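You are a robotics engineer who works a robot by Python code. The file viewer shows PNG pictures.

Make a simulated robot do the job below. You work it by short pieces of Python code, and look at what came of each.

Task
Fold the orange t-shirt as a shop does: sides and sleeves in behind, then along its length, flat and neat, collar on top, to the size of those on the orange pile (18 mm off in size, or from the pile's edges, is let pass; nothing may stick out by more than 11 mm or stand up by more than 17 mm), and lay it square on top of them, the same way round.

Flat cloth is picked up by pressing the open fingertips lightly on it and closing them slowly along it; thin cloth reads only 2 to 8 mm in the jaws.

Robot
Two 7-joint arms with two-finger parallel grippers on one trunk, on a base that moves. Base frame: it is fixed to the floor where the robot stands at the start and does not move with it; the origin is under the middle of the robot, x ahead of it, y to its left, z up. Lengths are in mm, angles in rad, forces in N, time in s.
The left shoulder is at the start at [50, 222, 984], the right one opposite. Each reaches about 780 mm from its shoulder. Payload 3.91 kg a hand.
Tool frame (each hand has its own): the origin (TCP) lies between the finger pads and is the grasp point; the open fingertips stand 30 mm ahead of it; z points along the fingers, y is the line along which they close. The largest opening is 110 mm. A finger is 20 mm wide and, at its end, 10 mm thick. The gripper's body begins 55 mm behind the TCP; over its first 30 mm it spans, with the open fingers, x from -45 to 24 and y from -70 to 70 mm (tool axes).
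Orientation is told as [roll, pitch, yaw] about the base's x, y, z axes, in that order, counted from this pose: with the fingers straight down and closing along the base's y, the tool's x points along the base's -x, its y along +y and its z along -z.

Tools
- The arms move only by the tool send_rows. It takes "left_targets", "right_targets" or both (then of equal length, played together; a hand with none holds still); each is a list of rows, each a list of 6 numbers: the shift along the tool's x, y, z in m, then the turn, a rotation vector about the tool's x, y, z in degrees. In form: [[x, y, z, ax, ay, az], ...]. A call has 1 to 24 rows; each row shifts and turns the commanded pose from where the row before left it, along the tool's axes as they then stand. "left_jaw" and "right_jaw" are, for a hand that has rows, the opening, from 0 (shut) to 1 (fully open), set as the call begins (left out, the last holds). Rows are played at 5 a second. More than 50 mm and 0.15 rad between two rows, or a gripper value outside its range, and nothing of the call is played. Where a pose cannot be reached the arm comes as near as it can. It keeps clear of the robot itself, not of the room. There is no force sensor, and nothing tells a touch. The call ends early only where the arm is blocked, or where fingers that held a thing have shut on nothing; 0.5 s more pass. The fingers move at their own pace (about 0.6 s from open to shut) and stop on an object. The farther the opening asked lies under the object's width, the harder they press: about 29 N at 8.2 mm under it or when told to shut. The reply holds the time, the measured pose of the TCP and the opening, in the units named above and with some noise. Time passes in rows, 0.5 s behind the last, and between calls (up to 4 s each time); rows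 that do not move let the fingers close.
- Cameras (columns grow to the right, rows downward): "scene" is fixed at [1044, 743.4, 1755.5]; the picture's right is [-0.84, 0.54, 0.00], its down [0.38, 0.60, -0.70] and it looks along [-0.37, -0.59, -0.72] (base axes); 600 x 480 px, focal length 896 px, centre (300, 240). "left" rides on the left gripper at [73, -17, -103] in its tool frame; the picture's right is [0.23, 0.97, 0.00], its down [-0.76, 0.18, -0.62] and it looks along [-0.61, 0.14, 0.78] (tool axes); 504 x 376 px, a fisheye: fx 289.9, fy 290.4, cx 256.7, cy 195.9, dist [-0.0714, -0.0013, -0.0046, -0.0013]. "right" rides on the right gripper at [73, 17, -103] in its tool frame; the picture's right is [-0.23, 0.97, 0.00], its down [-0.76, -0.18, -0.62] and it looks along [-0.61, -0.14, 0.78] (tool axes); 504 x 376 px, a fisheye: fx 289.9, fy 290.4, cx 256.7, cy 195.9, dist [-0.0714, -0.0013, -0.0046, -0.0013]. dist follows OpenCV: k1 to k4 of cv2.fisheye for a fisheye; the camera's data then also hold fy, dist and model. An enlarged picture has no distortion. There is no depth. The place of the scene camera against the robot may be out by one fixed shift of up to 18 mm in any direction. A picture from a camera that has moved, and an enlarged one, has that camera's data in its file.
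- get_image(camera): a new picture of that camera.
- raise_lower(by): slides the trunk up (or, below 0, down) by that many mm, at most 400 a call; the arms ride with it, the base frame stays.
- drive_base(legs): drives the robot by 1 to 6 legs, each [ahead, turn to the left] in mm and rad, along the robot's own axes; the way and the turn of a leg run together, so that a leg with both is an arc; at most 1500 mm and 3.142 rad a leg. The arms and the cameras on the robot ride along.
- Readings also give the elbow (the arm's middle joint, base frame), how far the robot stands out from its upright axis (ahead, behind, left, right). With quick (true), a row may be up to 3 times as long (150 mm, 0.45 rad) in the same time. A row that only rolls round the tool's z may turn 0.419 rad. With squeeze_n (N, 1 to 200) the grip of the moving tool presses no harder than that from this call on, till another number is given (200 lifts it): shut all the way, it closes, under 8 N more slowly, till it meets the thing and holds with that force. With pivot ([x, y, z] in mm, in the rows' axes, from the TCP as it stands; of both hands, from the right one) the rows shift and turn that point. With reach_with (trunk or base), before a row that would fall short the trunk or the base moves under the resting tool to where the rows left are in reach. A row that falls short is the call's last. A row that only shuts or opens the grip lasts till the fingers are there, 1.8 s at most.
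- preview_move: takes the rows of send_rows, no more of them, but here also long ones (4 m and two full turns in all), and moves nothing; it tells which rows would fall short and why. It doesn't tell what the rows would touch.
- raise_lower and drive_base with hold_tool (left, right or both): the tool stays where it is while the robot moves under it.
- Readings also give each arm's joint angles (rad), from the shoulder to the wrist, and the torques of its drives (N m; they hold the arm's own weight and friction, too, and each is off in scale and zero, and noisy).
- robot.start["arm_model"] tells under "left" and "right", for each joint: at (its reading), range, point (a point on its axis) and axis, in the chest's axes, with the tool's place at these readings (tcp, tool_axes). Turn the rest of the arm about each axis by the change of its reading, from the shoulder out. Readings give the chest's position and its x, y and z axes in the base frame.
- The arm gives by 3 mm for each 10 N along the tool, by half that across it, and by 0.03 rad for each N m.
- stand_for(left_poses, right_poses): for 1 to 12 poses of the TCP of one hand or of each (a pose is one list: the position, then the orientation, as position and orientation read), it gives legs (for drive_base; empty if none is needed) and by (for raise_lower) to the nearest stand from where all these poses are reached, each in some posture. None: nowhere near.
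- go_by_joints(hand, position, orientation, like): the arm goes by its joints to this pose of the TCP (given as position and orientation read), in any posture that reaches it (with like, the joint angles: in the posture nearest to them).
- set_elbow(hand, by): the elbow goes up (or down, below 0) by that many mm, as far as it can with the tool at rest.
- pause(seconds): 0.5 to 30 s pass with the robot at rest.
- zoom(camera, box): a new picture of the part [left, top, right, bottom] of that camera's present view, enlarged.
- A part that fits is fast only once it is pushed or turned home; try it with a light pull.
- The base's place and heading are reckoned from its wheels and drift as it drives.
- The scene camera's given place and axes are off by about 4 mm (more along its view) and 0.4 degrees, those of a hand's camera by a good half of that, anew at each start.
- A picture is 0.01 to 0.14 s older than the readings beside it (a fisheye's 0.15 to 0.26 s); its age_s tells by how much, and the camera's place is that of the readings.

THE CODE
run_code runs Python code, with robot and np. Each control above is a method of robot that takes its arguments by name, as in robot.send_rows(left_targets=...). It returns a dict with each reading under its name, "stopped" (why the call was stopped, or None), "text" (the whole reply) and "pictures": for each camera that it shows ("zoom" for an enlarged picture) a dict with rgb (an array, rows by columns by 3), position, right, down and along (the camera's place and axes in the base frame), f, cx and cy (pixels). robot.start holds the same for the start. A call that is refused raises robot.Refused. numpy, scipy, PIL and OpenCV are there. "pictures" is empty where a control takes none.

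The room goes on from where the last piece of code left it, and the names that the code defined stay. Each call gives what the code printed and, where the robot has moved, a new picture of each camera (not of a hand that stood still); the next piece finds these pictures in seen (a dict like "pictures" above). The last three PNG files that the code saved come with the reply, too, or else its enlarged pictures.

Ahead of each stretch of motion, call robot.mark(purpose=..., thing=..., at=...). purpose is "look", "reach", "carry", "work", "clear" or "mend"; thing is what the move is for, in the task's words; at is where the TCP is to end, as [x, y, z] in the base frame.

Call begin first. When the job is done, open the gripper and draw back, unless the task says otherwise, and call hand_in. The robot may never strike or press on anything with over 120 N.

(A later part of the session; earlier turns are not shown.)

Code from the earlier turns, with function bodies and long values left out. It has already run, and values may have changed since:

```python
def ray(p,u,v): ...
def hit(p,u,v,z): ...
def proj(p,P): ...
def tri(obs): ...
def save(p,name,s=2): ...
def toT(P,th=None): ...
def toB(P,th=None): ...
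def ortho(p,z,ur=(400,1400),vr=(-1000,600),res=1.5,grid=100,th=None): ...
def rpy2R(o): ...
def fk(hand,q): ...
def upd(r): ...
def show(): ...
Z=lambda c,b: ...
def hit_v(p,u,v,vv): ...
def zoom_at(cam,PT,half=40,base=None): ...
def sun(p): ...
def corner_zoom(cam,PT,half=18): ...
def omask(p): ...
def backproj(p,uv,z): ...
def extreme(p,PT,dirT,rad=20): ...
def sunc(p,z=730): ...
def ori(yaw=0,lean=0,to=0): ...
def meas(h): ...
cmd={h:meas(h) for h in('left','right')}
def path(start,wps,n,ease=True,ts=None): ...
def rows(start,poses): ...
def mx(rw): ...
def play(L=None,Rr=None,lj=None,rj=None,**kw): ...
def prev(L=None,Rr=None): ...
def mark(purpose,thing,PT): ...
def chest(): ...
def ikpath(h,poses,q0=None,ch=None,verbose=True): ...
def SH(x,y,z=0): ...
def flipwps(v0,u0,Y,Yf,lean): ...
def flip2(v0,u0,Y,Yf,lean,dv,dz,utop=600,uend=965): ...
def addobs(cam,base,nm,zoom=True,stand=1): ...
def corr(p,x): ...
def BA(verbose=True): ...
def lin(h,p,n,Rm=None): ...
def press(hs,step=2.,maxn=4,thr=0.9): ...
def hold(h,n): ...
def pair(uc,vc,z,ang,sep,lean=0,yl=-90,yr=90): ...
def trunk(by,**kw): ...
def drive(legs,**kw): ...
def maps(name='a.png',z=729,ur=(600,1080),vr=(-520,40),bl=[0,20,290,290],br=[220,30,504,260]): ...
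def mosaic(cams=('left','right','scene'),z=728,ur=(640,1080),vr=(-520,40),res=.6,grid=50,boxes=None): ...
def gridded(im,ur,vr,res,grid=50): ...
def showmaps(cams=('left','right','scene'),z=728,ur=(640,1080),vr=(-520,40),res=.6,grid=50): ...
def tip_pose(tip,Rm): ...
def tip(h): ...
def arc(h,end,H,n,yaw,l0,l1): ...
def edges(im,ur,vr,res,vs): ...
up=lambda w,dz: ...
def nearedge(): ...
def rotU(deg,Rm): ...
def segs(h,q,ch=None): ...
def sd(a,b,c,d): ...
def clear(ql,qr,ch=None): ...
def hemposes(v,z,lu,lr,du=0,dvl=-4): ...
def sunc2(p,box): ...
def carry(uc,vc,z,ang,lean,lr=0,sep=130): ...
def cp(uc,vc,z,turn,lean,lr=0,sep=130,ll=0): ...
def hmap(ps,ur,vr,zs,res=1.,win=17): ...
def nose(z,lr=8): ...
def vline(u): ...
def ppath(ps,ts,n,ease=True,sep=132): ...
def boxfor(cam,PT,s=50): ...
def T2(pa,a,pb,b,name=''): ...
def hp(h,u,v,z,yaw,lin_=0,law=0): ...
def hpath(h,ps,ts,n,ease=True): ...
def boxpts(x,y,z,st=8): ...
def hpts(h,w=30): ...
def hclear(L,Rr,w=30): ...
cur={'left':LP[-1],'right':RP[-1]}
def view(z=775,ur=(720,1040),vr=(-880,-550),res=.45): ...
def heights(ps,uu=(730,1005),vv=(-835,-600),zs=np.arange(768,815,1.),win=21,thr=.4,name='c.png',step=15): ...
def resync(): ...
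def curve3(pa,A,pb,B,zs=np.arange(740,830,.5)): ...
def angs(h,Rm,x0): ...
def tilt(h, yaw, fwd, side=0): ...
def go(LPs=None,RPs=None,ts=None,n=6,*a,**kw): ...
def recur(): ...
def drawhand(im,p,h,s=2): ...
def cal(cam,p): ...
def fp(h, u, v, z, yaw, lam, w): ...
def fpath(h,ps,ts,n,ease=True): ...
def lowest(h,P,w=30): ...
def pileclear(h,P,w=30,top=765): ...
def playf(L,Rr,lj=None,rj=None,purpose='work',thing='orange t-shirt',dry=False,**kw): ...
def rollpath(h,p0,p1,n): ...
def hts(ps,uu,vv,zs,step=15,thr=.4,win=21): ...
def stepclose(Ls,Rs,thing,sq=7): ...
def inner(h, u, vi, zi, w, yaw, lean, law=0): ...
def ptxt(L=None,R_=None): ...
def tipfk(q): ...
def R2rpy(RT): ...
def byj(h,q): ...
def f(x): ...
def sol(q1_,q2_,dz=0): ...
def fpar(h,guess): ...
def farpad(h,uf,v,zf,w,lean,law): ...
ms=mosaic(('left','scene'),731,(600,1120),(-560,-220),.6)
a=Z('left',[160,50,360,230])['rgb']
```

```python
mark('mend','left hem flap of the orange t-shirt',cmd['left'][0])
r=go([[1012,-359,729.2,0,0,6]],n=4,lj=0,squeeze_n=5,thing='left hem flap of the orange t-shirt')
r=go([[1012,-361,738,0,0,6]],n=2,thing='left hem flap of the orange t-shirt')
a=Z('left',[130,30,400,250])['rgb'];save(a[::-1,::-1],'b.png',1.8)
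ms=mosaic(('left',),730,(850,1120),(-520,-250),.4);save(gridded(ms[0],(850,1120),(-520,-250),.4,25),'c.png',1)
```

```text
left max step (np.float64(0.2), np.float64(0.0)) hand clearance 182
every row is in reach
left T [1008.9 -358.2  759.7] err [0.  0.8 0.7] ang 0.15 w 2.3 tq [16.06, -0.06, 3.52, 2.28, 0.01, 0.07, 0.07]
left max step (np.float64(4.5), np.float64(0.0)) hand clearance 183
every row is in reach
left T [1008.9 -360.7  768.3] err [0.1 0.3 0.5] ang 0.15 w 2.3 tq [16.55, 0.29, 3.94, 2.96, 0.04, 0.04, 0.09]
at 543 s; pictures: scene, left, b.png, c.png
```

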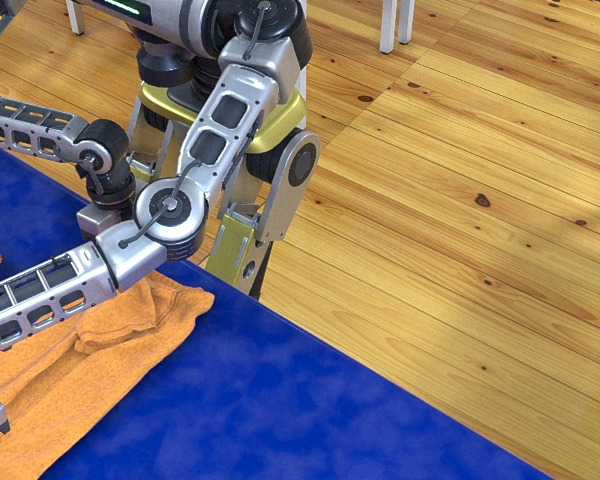

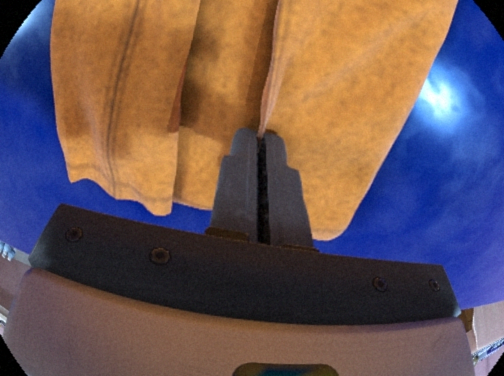

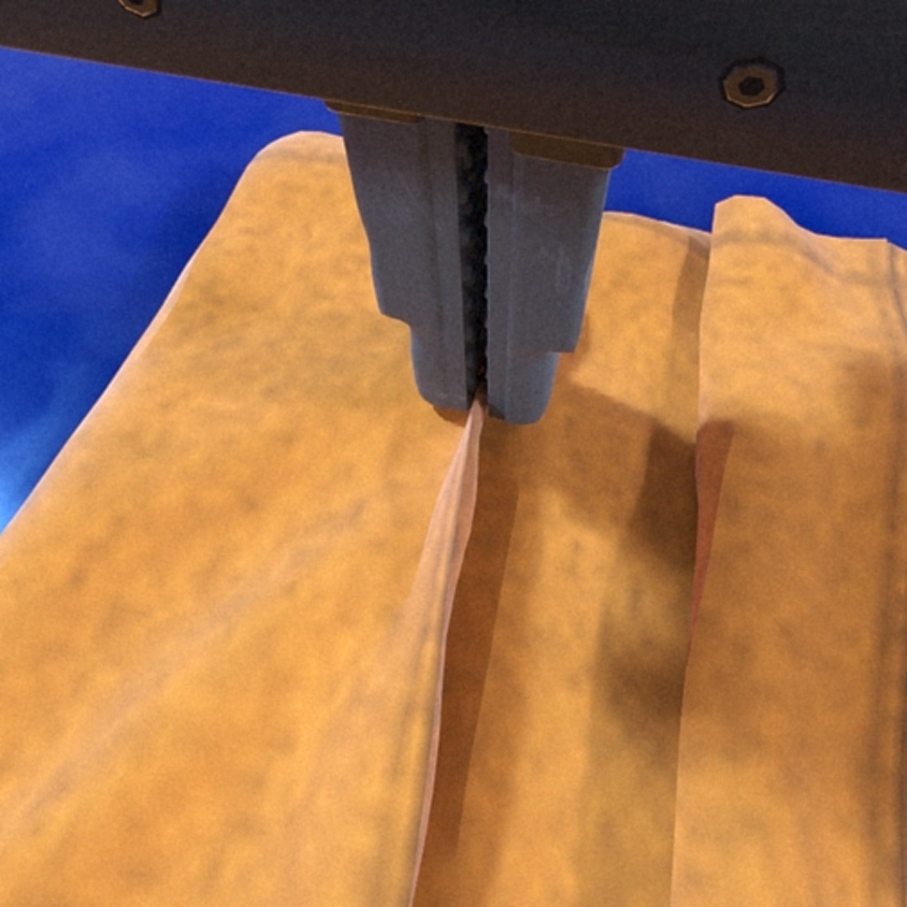

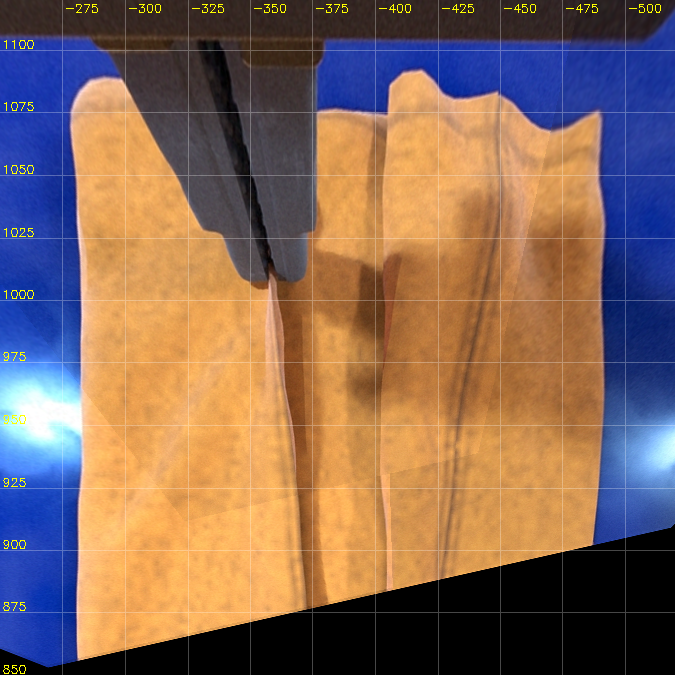

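```python
r=go([[1012,-382,738,0,0,6]],n=5,thing='left hem flap of the orange t-shirt')
a=Z('left',[30,0,470,280])['rgb'];save(a[::-1,::-1],'b.png',1.8)
ms=mosaic(('left','scene'),730,(800,1120),(-520,-250),.4);save(np.hstack([gridded(m,(800,1120),(-520,-250),.4,25) for m in ms]),'c.png',1)
```

```text
left max step (np.float64(5.6), np.float64(0.0)) hand clearance 183
every row is in reach
left T [1009.3 -381.3  768.6] err [0.5 0.7 0.8] ang 0.15 w 2.3 tq [16.54, -0.16, 3.48, 2.54, 0.06, 0.12, 0.04]
at 544 s; pictures: scene, left, b.png, c.png
```

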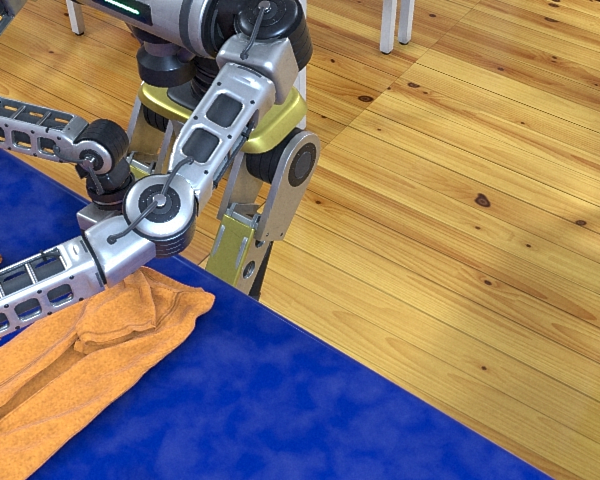

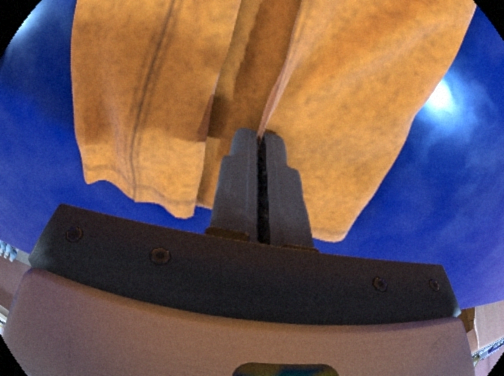

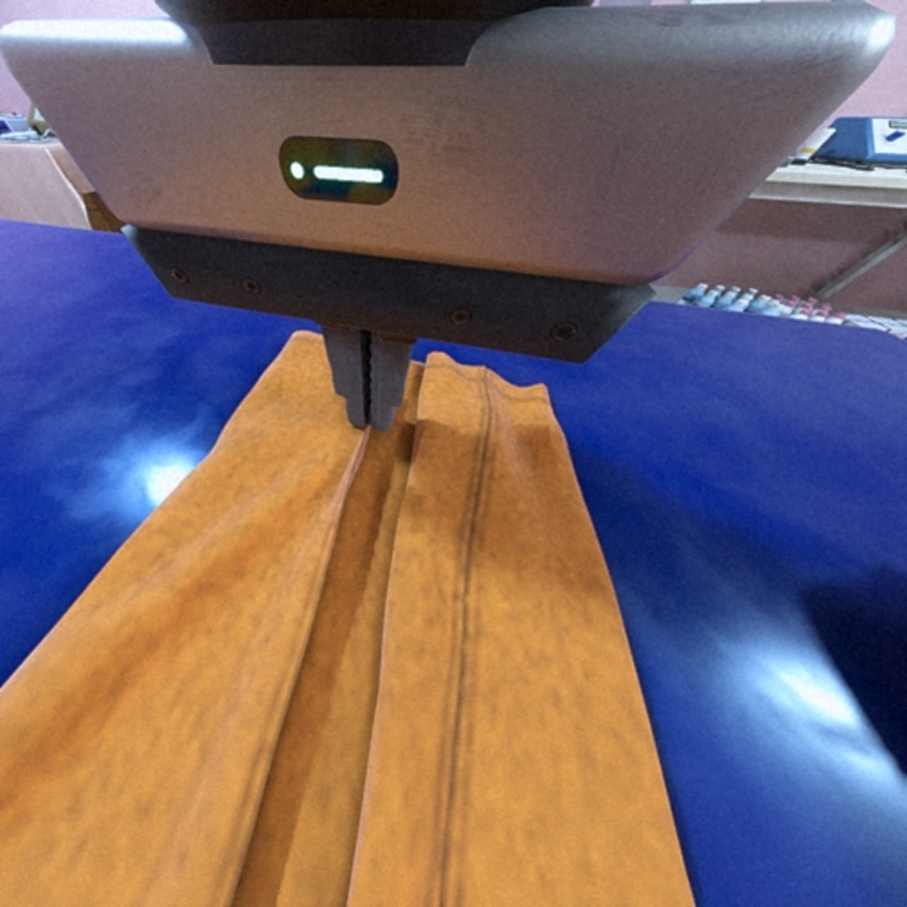

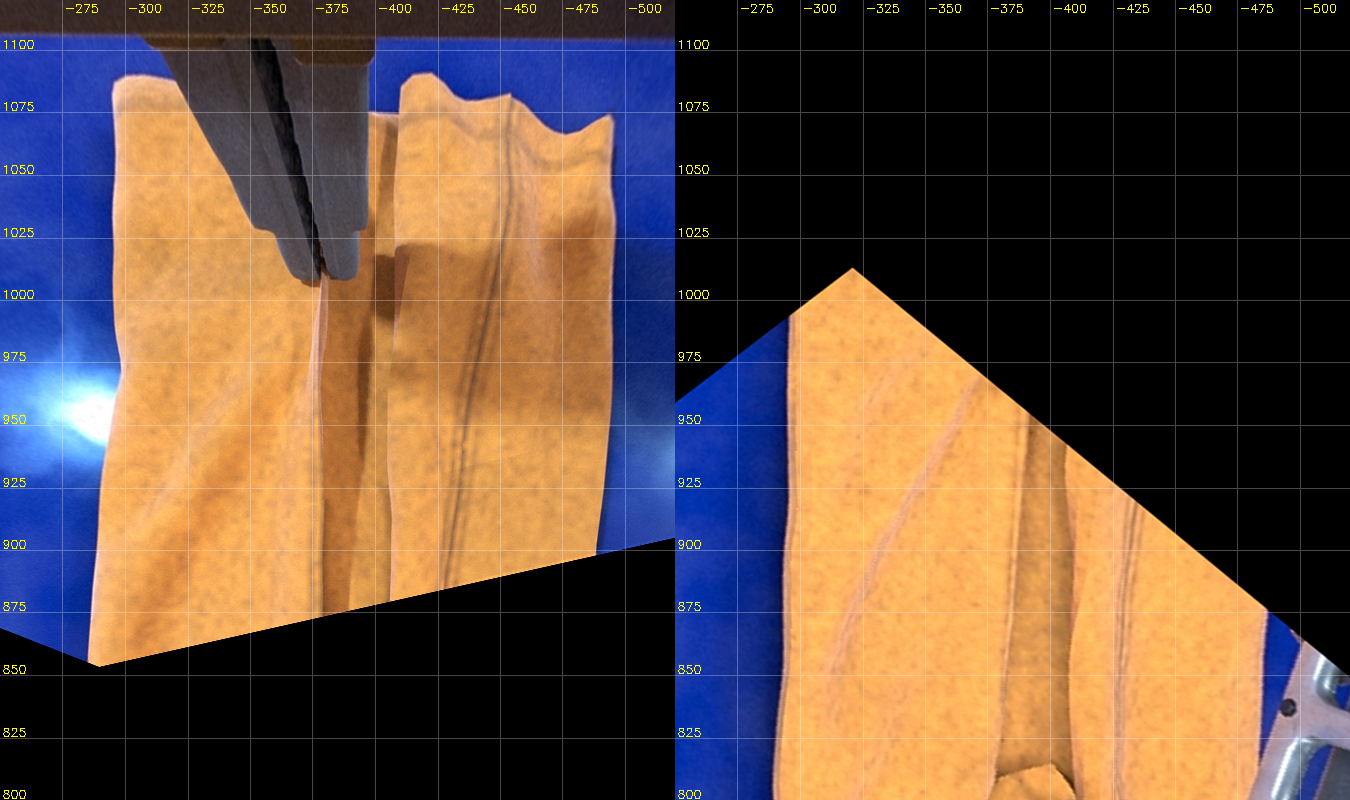

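```python
r=go([[1012,-386,737,0,0,6]],n=2,thing='left hem flap of the orange t-shirt')
r=go([[1012,-387,738,0,0,6],[1011,-388,742,0,0,6],[1008,-396,785,0,0,6]],ts=[0,1.5,2.5,5],n=7,lj=15,purpose='clear',thing='left hem flap of the orange t-shirt',ease=False)
a=Z('left',[60,0,440,240])['rgb'];save(a[::-1,::-1],'b.png',1.8)
ms=mosaic(('left','scene'),730,(800,1120),(-520,-250),.4);save(np.hstack([gridded(m,(800,1120),(-520,-250),.4,25) for m in ms]),'c.png',1)
```

```text
left max step (np.float64(2.1), np.float64(0.0)) hand clearance 183
every row is in reach
left T [1008.6 -386.1  767.5] err [-0.3 -0.1  0.7] ang 0.15 w 2.3 tq [16.31, 0.21, 3.41, 2.87, 0.0, 0.15, -0.01]
left max step (np.float64(17.7), np.float64(0.0)) hand clearance 182
every row is in reach
left T [1004.4 -395.7  815.2] err [-0.4  0.3  0.4] ang 0.12 w 15.5 tq [16.32, -0.04, 4.28, 2.11, 0.02, 0.04, -0.03]
at 547 s; pictures: scene, left, b.png, c.png
```

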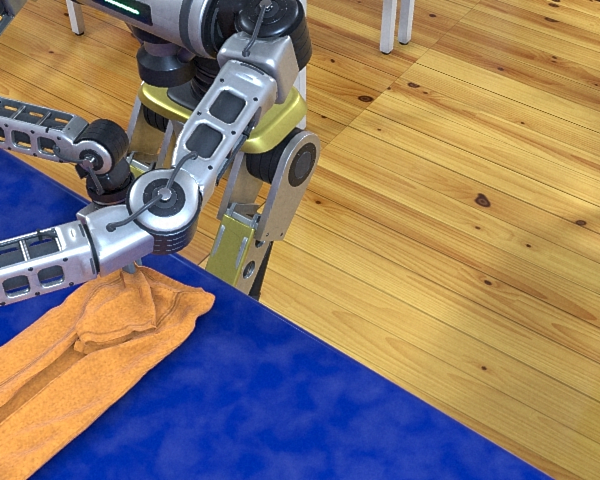

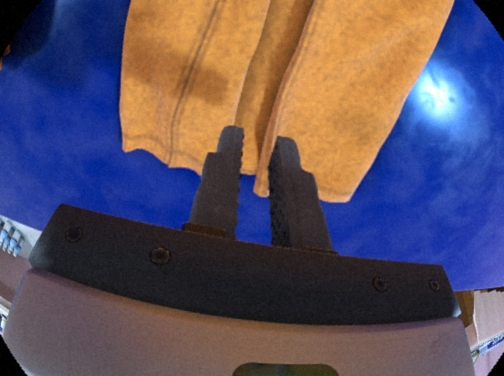

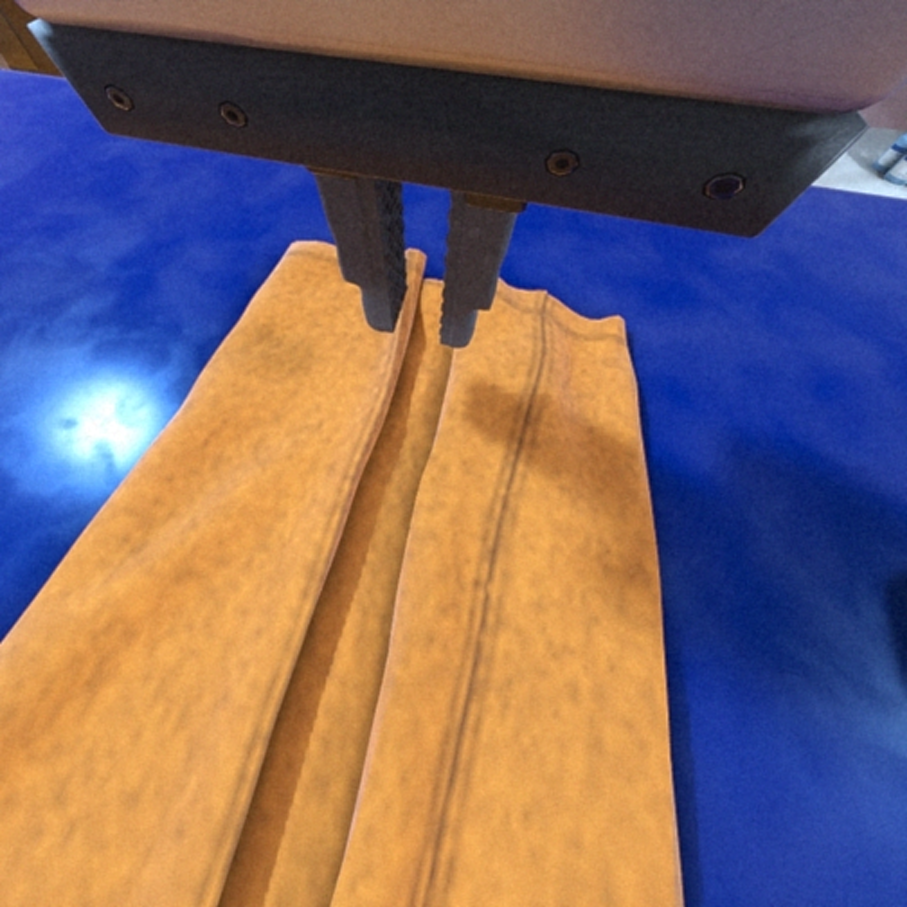

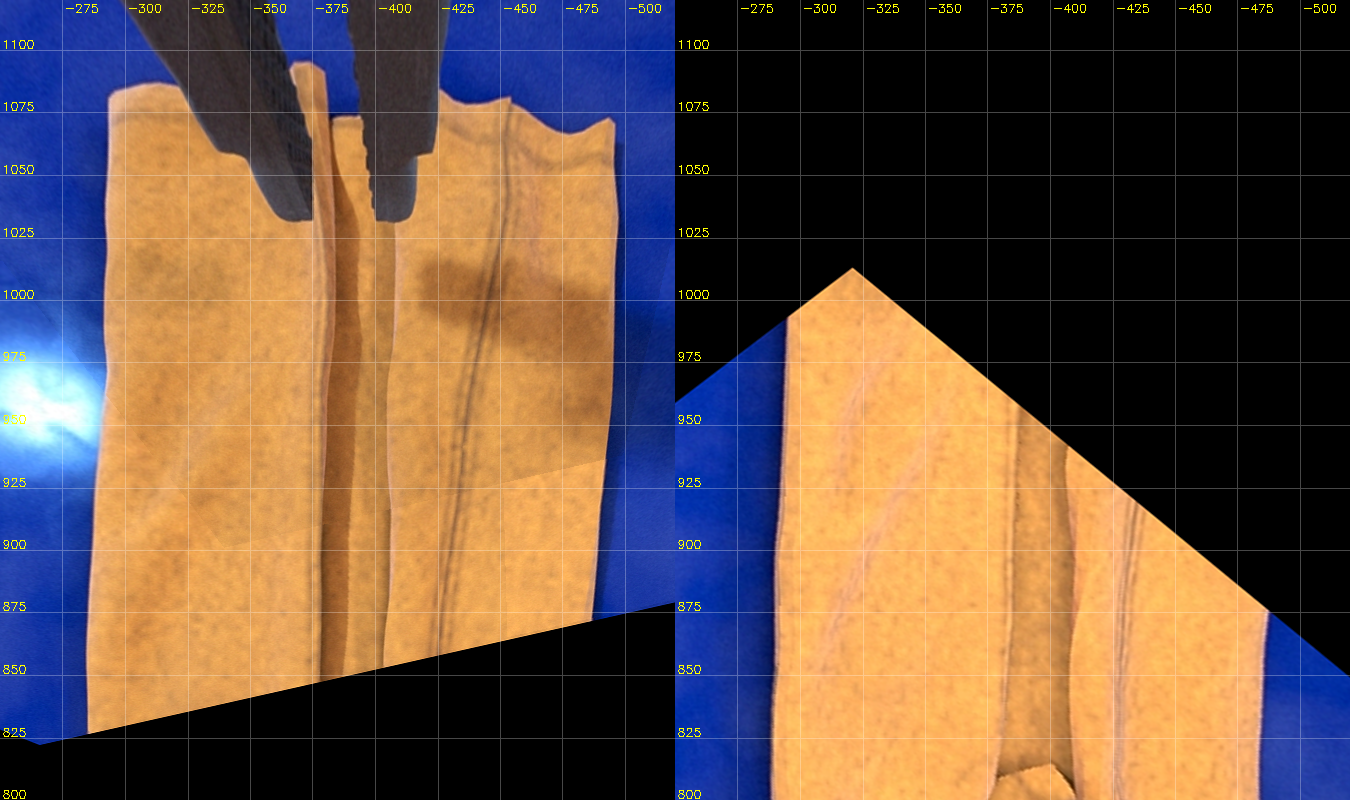

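```python
r=go([[1000,-408,760,0,0,6],[995,-412,732,0,0,6]],n=6,lj=28,thing='right hem flap of the orange t-shirt')
a=Z('left',[160,50,360,230])['rgb']
r=go([[995,-412,731.6,0,0,6]],n=4,lj=0,squeeze_n=5,thing='right hem flap of the orange t-shirt')
b=Z('left',[160,50,360,230])['rgb'];save(np.hstack([a[::-1,::-1],b[::-1,::-1]]),'b.png',1.4)
```

```text
left max step (np.float64(12.3), np.float64(0.0)) hand clearance 166
every row is in reach
left T [ 991.9 -411.3  762.2] err [-0.   0.7  0.4] ang 0.15 w 28.4 tq [16.9, -0.77, 4.52, 2.56, 0.07, 0.1, -0.03]
left max step (np.float64(0.1), np.float64(0.0)) hand clearance 166
every row is in reach
left T [ 992.  -411.5  761.7] err [0.1 0.5 0.3] ang 0.12 w 2.3 tq [15.77, -0.64, 4.24, 2.67, -0.04, 0.06, 0.05]
at 551 s; pictures: scene, left, b.png
```

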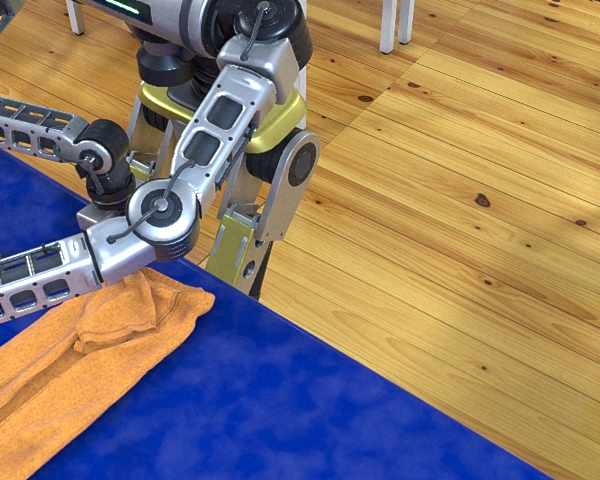

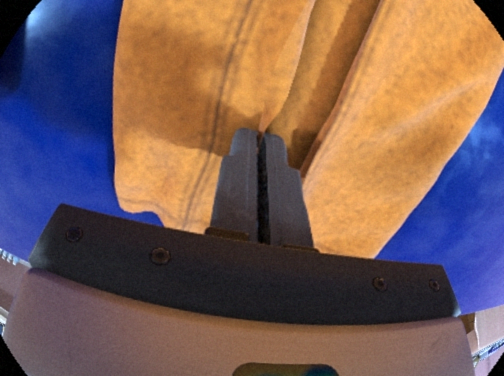

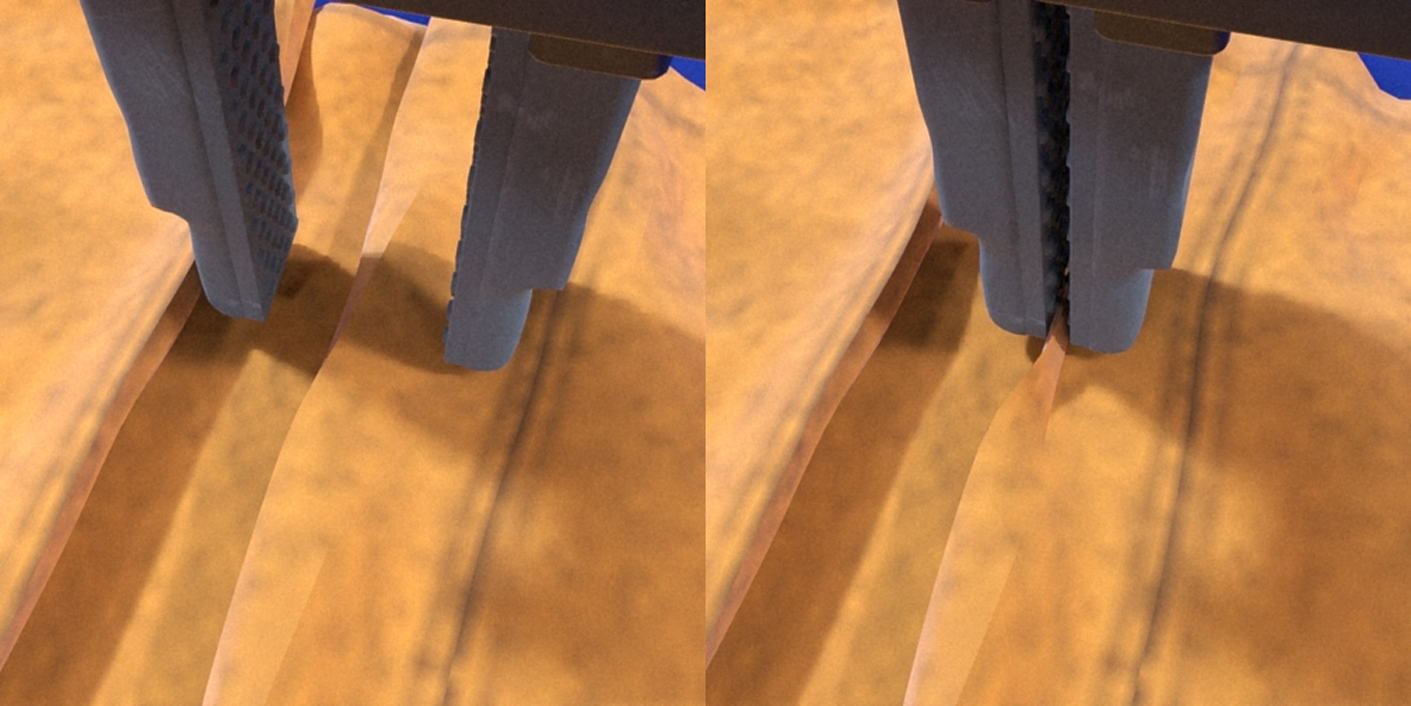

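```python
r=go([[995,-409,738,0,0,6],[995,-396,739.5,0,0,6]],n=5,thing='right hem flap of the orange t-shirt')
ms=mosaic(('left','scene'),731,(800,1120),(-520,-250),.4);save(np.hstack([gridded(m,(800,1120),(-520,-250),.4,25) for m in ms]),'c.png',1)
```

```text
left max step (np.float64(6.3), np.float64(0.0)) hand clearance 166
every row is in reach
left T [ 992.2 -396.1  769.9] err [ 0.4 -0.1  0.6] ang 0.12 w 2.3 tq [16.34, 0.8, 4.13, 2.55, -0.04, 0.0, 0.02]
at 553 s; pictures: scene, left, c.png
```

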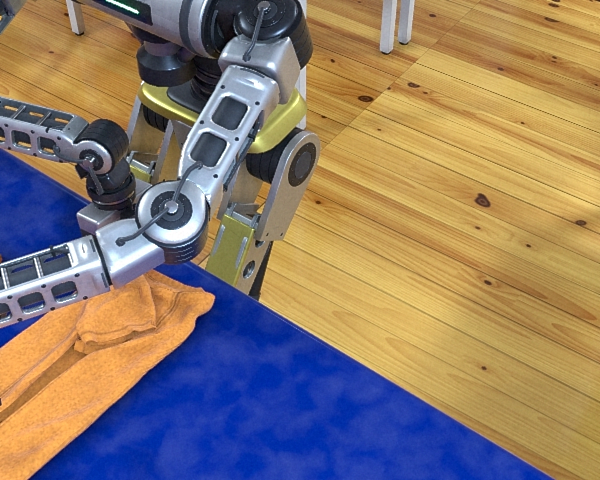

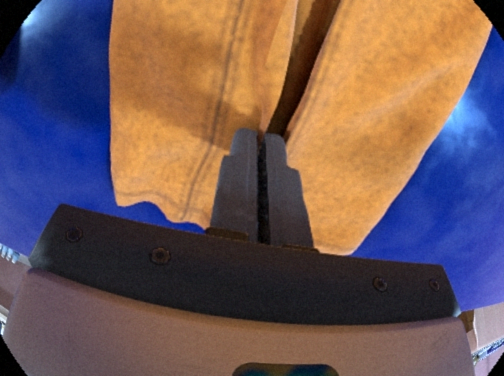

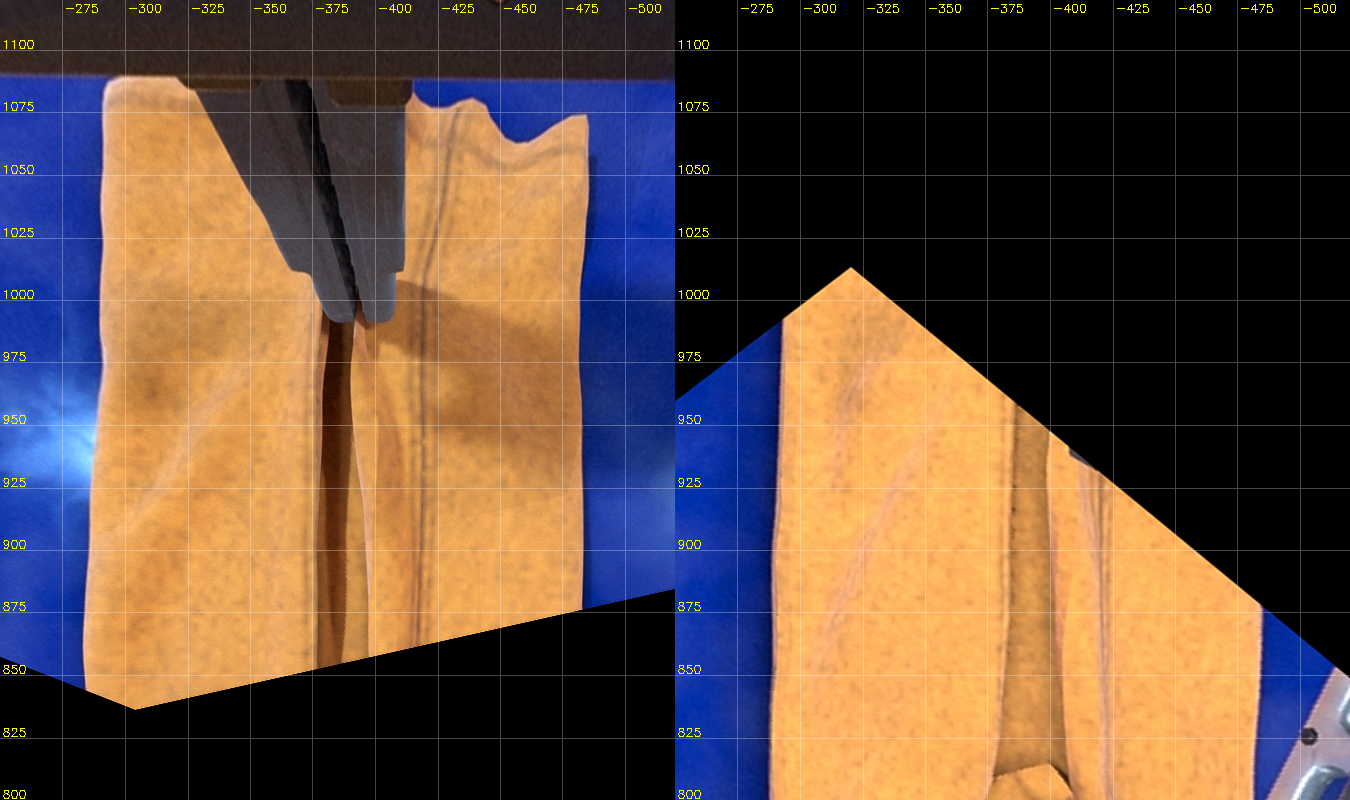

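```python
r=go([[995,-396,740.5,0,0,6],[994,-396,745,0,0,6],[985,-390,790,0,0,6]],ts=[0,1.5,2.5,5],n=7,lj=15,purpose='clear',thing='right hem flap of the orange t-shirt',ease=False)
ms0=mosaic(('left',),731,(800,1120),(-520,-250),.4)
r=go([[930,-365,805,-15,2,5],[780,-330,815,-58,6,3],[650,-330,785,-90,8,3]],ts=[0,1,2.6,4],n=15,lj=66,thing='left shoulder of the orange t-shirt')
ur=(580,850);vr=(-520,-250)
ms=mosaic(('left','scene'),729,ur,vr,.4);save(np.hstack([gridded(m,ur,vr,.4,25) for m in ms]),'c.png',1)
save(gridded(ms0[0],(800,1120),(-520,-250),.4,25),'a.png',1)
save(Z('left',[130,20,380,250])['rgb'],'b.png',1.6)
```

```text
left max step (np.float64(18.6), np.float64(0.0)) hand clearance 163
every row is in reach
left T [ 982.3 -389.2  820.3] err [0.4 0.8 0.5] ang 0.17 w 15.5 tq [15.37, 0.83, 4.89, 2.85, 0.08, -0.01, 0.06]
left max step (np.float64(29.5), np.float64(0.146)) hand clearance 24
left hand would fall short: row 19 (row 19: joint 4 at its end (1 is at the shoulder); short by 6.0 mm and 0.017 rad; the last pose is in reach with the trunk moved by 50.0 mm; with reach_with the robot looks for a place from which the rows are in reach)
at 555 s; pictures: scene, left, c.png, a.png, b.png
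```

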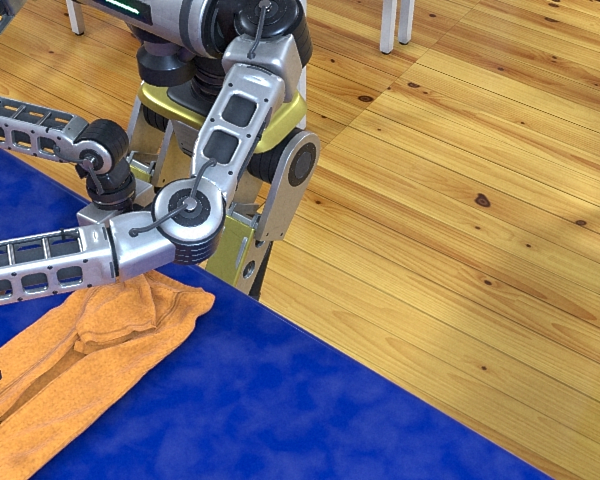

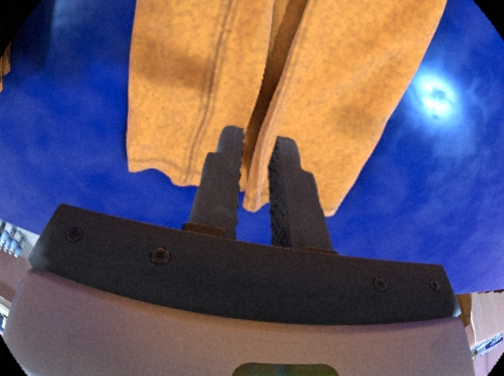

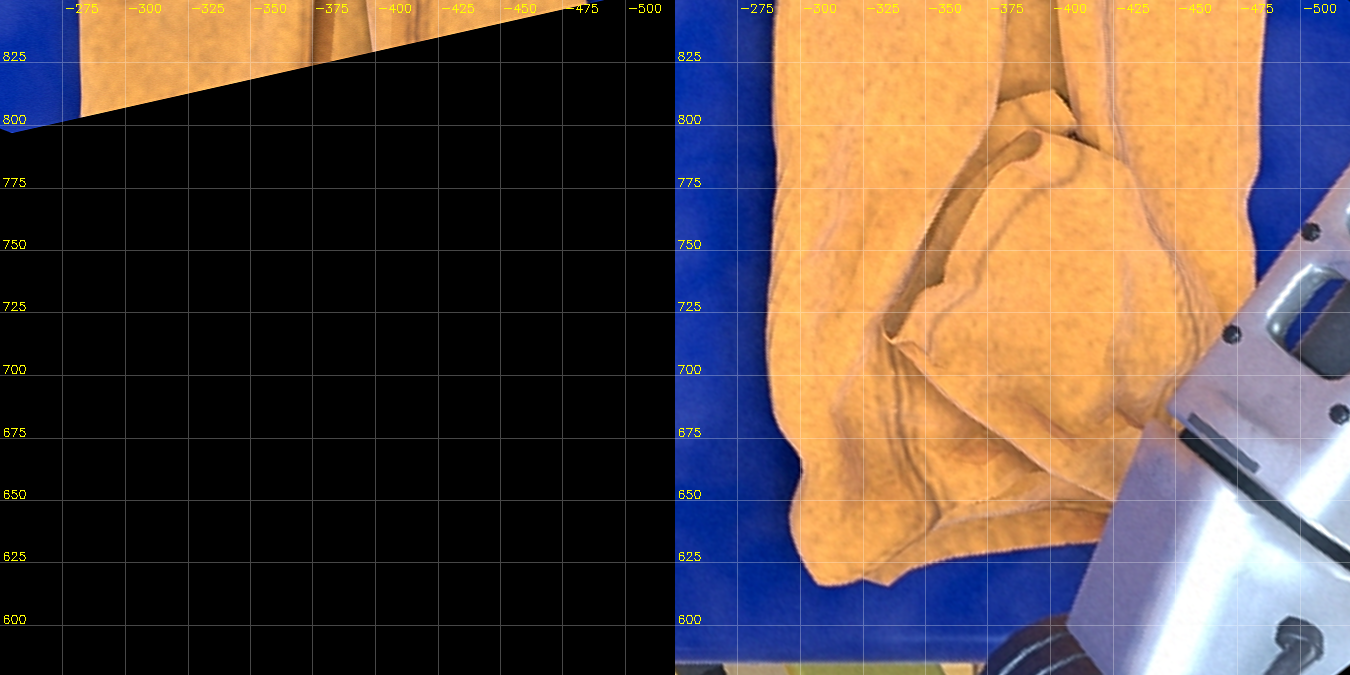

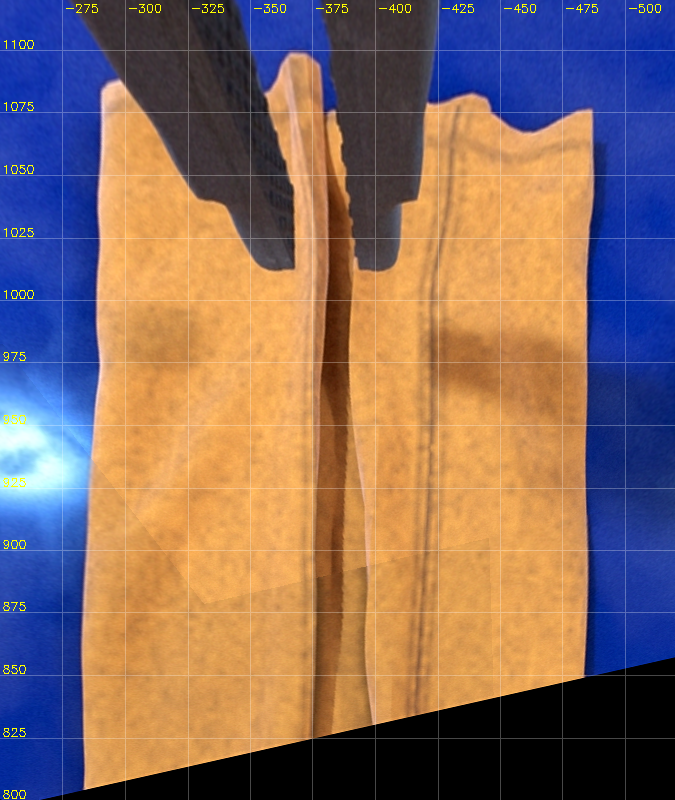

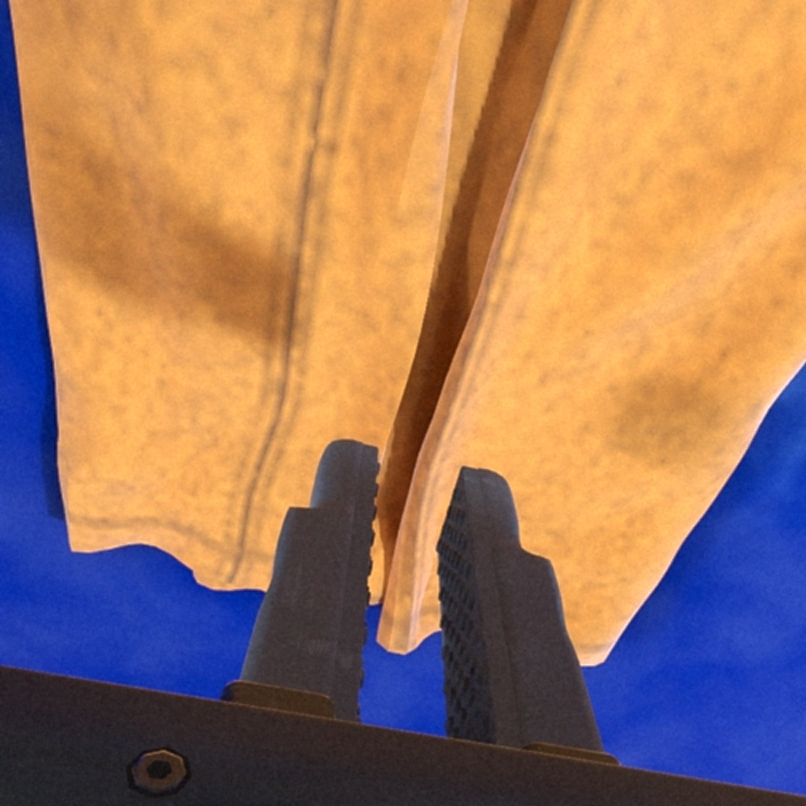

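```python
mark('mend','left shoulder of the orange t-shirt',[650,-330,815])
trunk(80,hold_tool='right');cmd['left']=(cmd['left'][0]+[0,0,80],cmd['left'][1]);recur()
r=go([[925,-362,860,-17,2,5],[780,-326,830,-58,6,3],[646,-329,778,-90,8,2]],ts=[0,1,2.6,4],n=15,lj=64,thing='left shoulder of the orange t-shirt')
ur=(580,850);vr=(-520,-250)
ms=mosaic(('left','scene'),729,ur,vr,.4);save(np.hstack([gridded(m,ur,vr,.4,25) for m in ms]),'c.png',1)
save(Z('left',[130,20,380,250])['rgb'],'b.png',1.6)
```

```text
left [ 981.7 -389.9  899.3] [-0.1  0.1 79.5] 15.5
right [ 653.4 -443.9  764.5] [-1.   0.2 -1.2] 3.6
left max step (np.float64(30.0), np.float64(0.143)) hand clearance 29
every row is in reach
left T [ 645.1 -325.   808.3] err [ 0.1 -0.2  0.6] ang 0.33 w 63.7 tq [5.21, 4.68, 3.97, 3.99, 0.03, 0.21, 0.12]
at 561 s; pictures: scene, left, c.png, b.png
```

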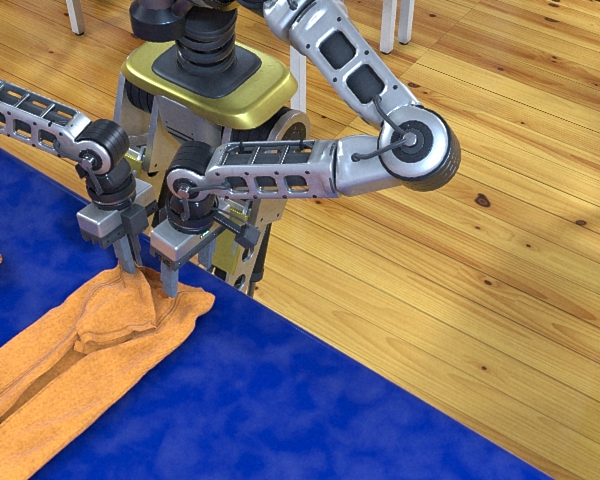

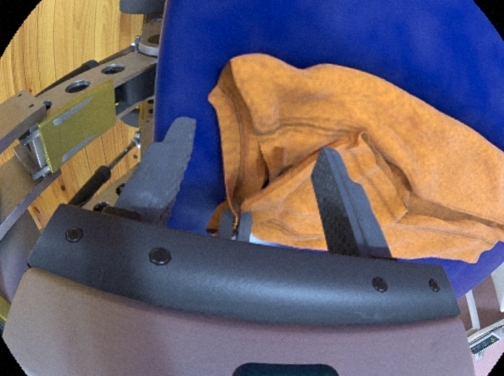

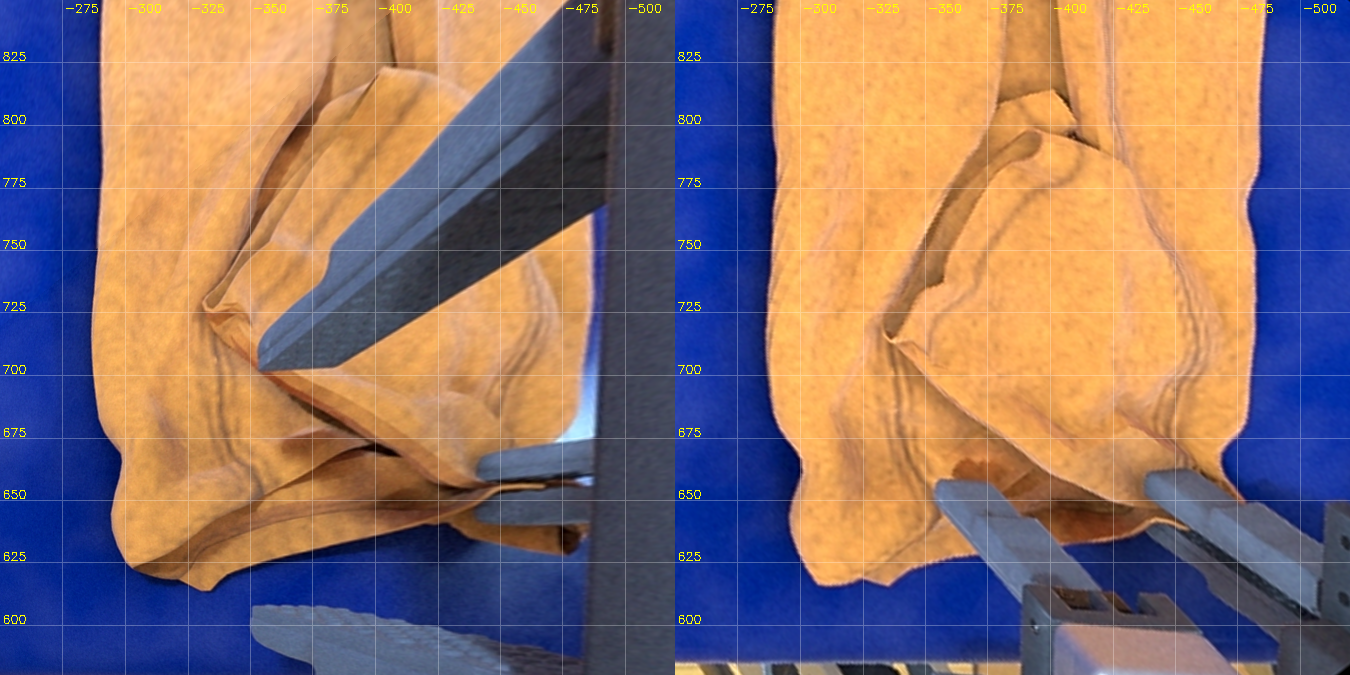

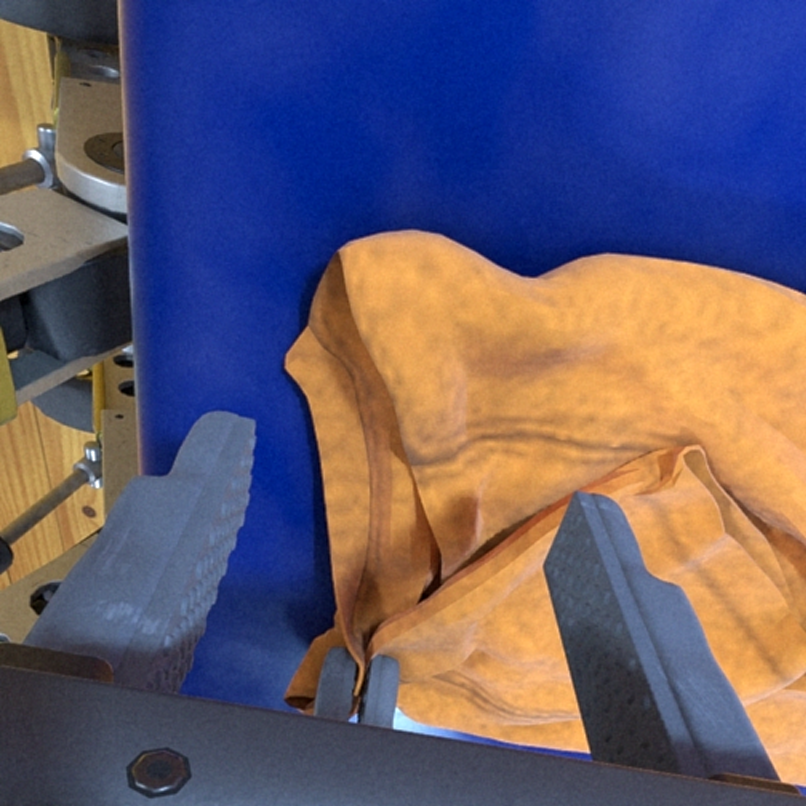

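```python
PL=farpad('left',667,-336,729.6,63,8,3)
r=go([PL],n=6,lj=63,thing='left shoulder of the orange t-shirt')
a=Z('left',[150,40,380,260])['rgb']
Ls=[(w,farpad('left',666,-336,729.2,max(w+5,6) if w else 6,8,3)) for w in(44,28,12,0)]
r=stepclose(Ls,[None]*4,'left shoulder of the orange t-shirt')
r=play(hold('left',2),None,0,None,squeeze_n=12)
b=Z('left',[150,40,380,260])['rgb'];save(np.hstack([a,b]),'b.png',1.4)
save(Z('scene',[60,220,240,380])['rgb'],'c.png',1.4)
```

```text
left max step (np.float64(11.2), np.float64(0.004)) hand clearance 39
every row is in reach
left T [ 634.1 -331.5  757.9] err [0.1 0.3 0.3] ang 0.3 w 63.7 tq [5.13, 3.91, 3.68, 3.95, 0.03, 0.18, -0.01]
left T [ 640.  -332.1  757.8] err [ 0.  -0.3  0.2] ang 0.22 w 54.8 tq [5.6, 5.08, 4.13, 3.71, 0.17, 0.16, 0.02]
left T [ 648.1 -332.3  758. ] err [ 0.2 -0.5 -0. ] ang 0.22 w 39.6 tq [6.17, 3.84, 3.95, 3.72, 0.07, 0.14, 0.0]
left T [ 656.  -331.7  759. ] err [0.1 0.1 0.6] ang 0.22 w 24.1 tq [5.43, 3.82, 3.61, 3.99, -0.01, 0.12, 0.07]
left T [ 661.1 -332.1  759.6] err [-0.3 -0.3  0.9] ang 0.22 w 8.6 tq [6.79, 3.32, 4.53, 3.3, 0.07, 0.08, -0.04]
left T [ 662.2 -332.2  760.8] err [ 0.7 -0.3  2.1] ang 0.37 w 5.9 tq [4.87, 4.31, 3.22, 3.31, 0.13, -0.05, 0.05]
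at 567 s; pictures: scene, left, b.png, c.png
```

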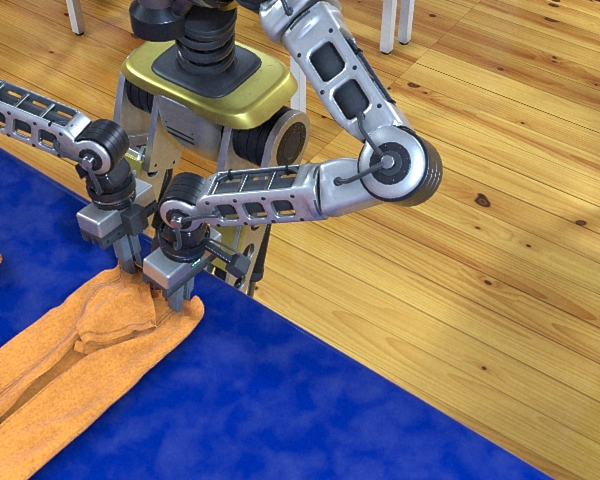

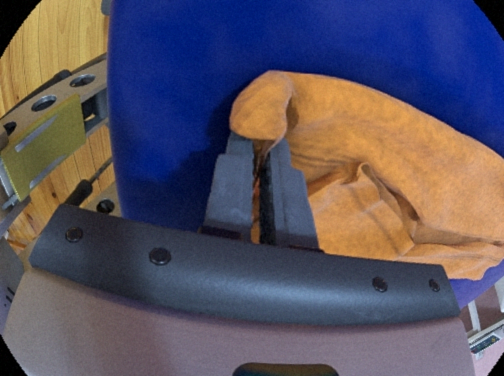

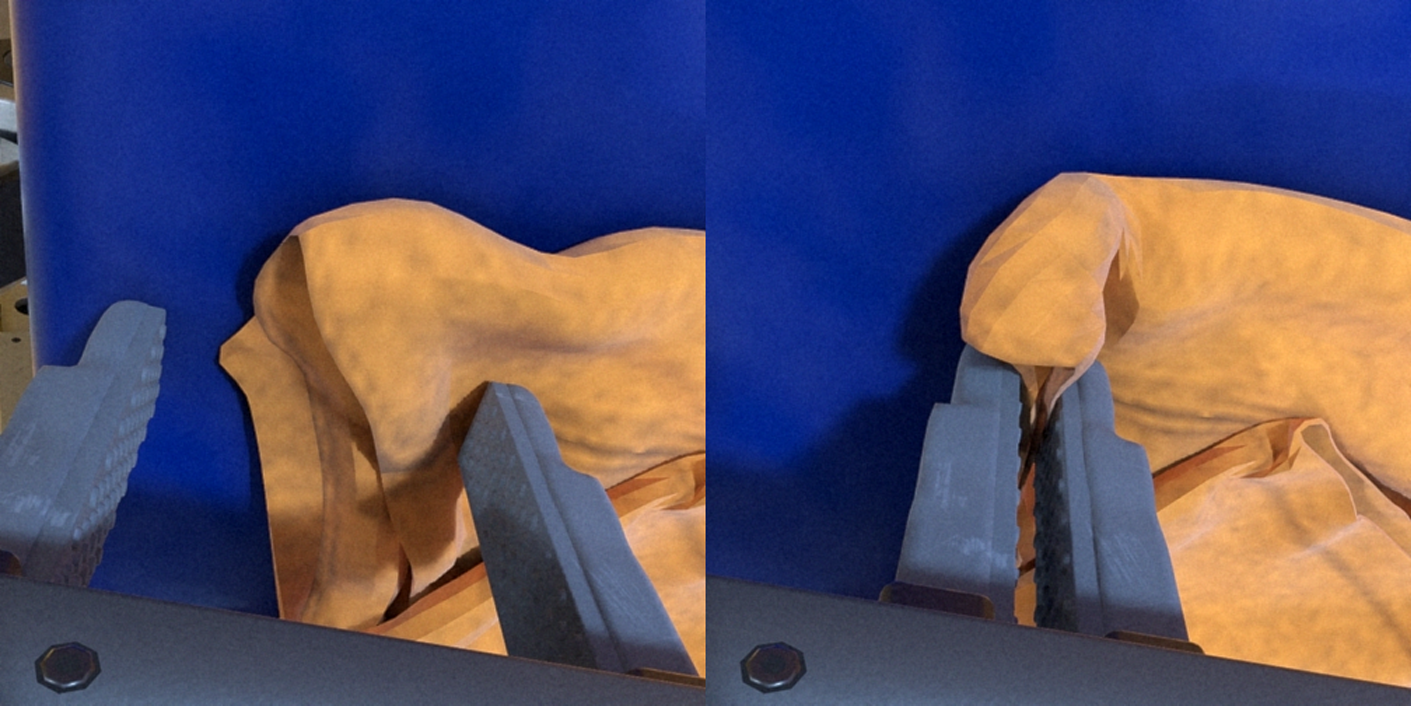

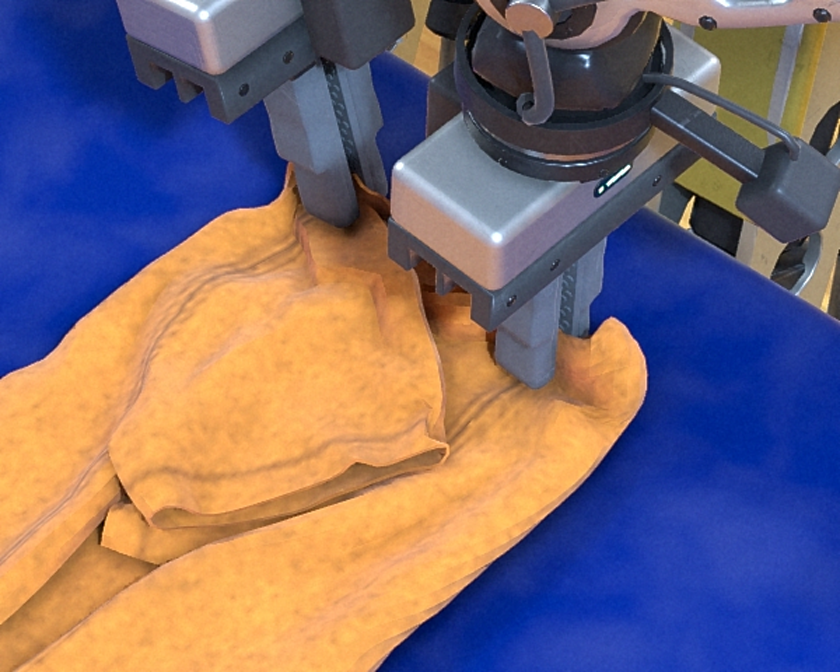

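```python
r=go([[661,-336,760,-90,8,0],[636,-336,830,-90,8,-10],[604,-336,900,-90,8,-18]],[[654,-440,763,90,8,0],[632,-440,835,90,8,-10],[602,-440,906,90,8,-18]],ts=[0,1,2.6,4.2],n=13,purpose='work',thing='orange t-shirt')
ur=(600,1000);vr=(-540,-240)
ms=mosaic(('left','right','scene'),731,ur,vr,.5);save(np.hstack([gridded(m,ur,vr,.5,50) for m in ms]),'c.png',1)
```

```text
left max step (np.float64(21.0), np.float64(0.052)) right max step (np.float64(21.7), np.float64(0.052)) hand clearance 39
every row is in reach
left T [ 612.9 -332.   928.5] err [-0.3 -0.2  0.2] ang 0.1 w 5.9 tq [6.1, 3.07, 4.53, 1.79, 0.51, -0.08, 0.02]
right T [ 610.9 -443.5  932.9] err [-0.2  0.7 -1.4] ang 0.19 w 3.6 tq [8.61, -2.45, 8.16, 1.02, 0.38, 0.21, 0.03]
at 570 s; pictures: scene, right, left, c.png
```

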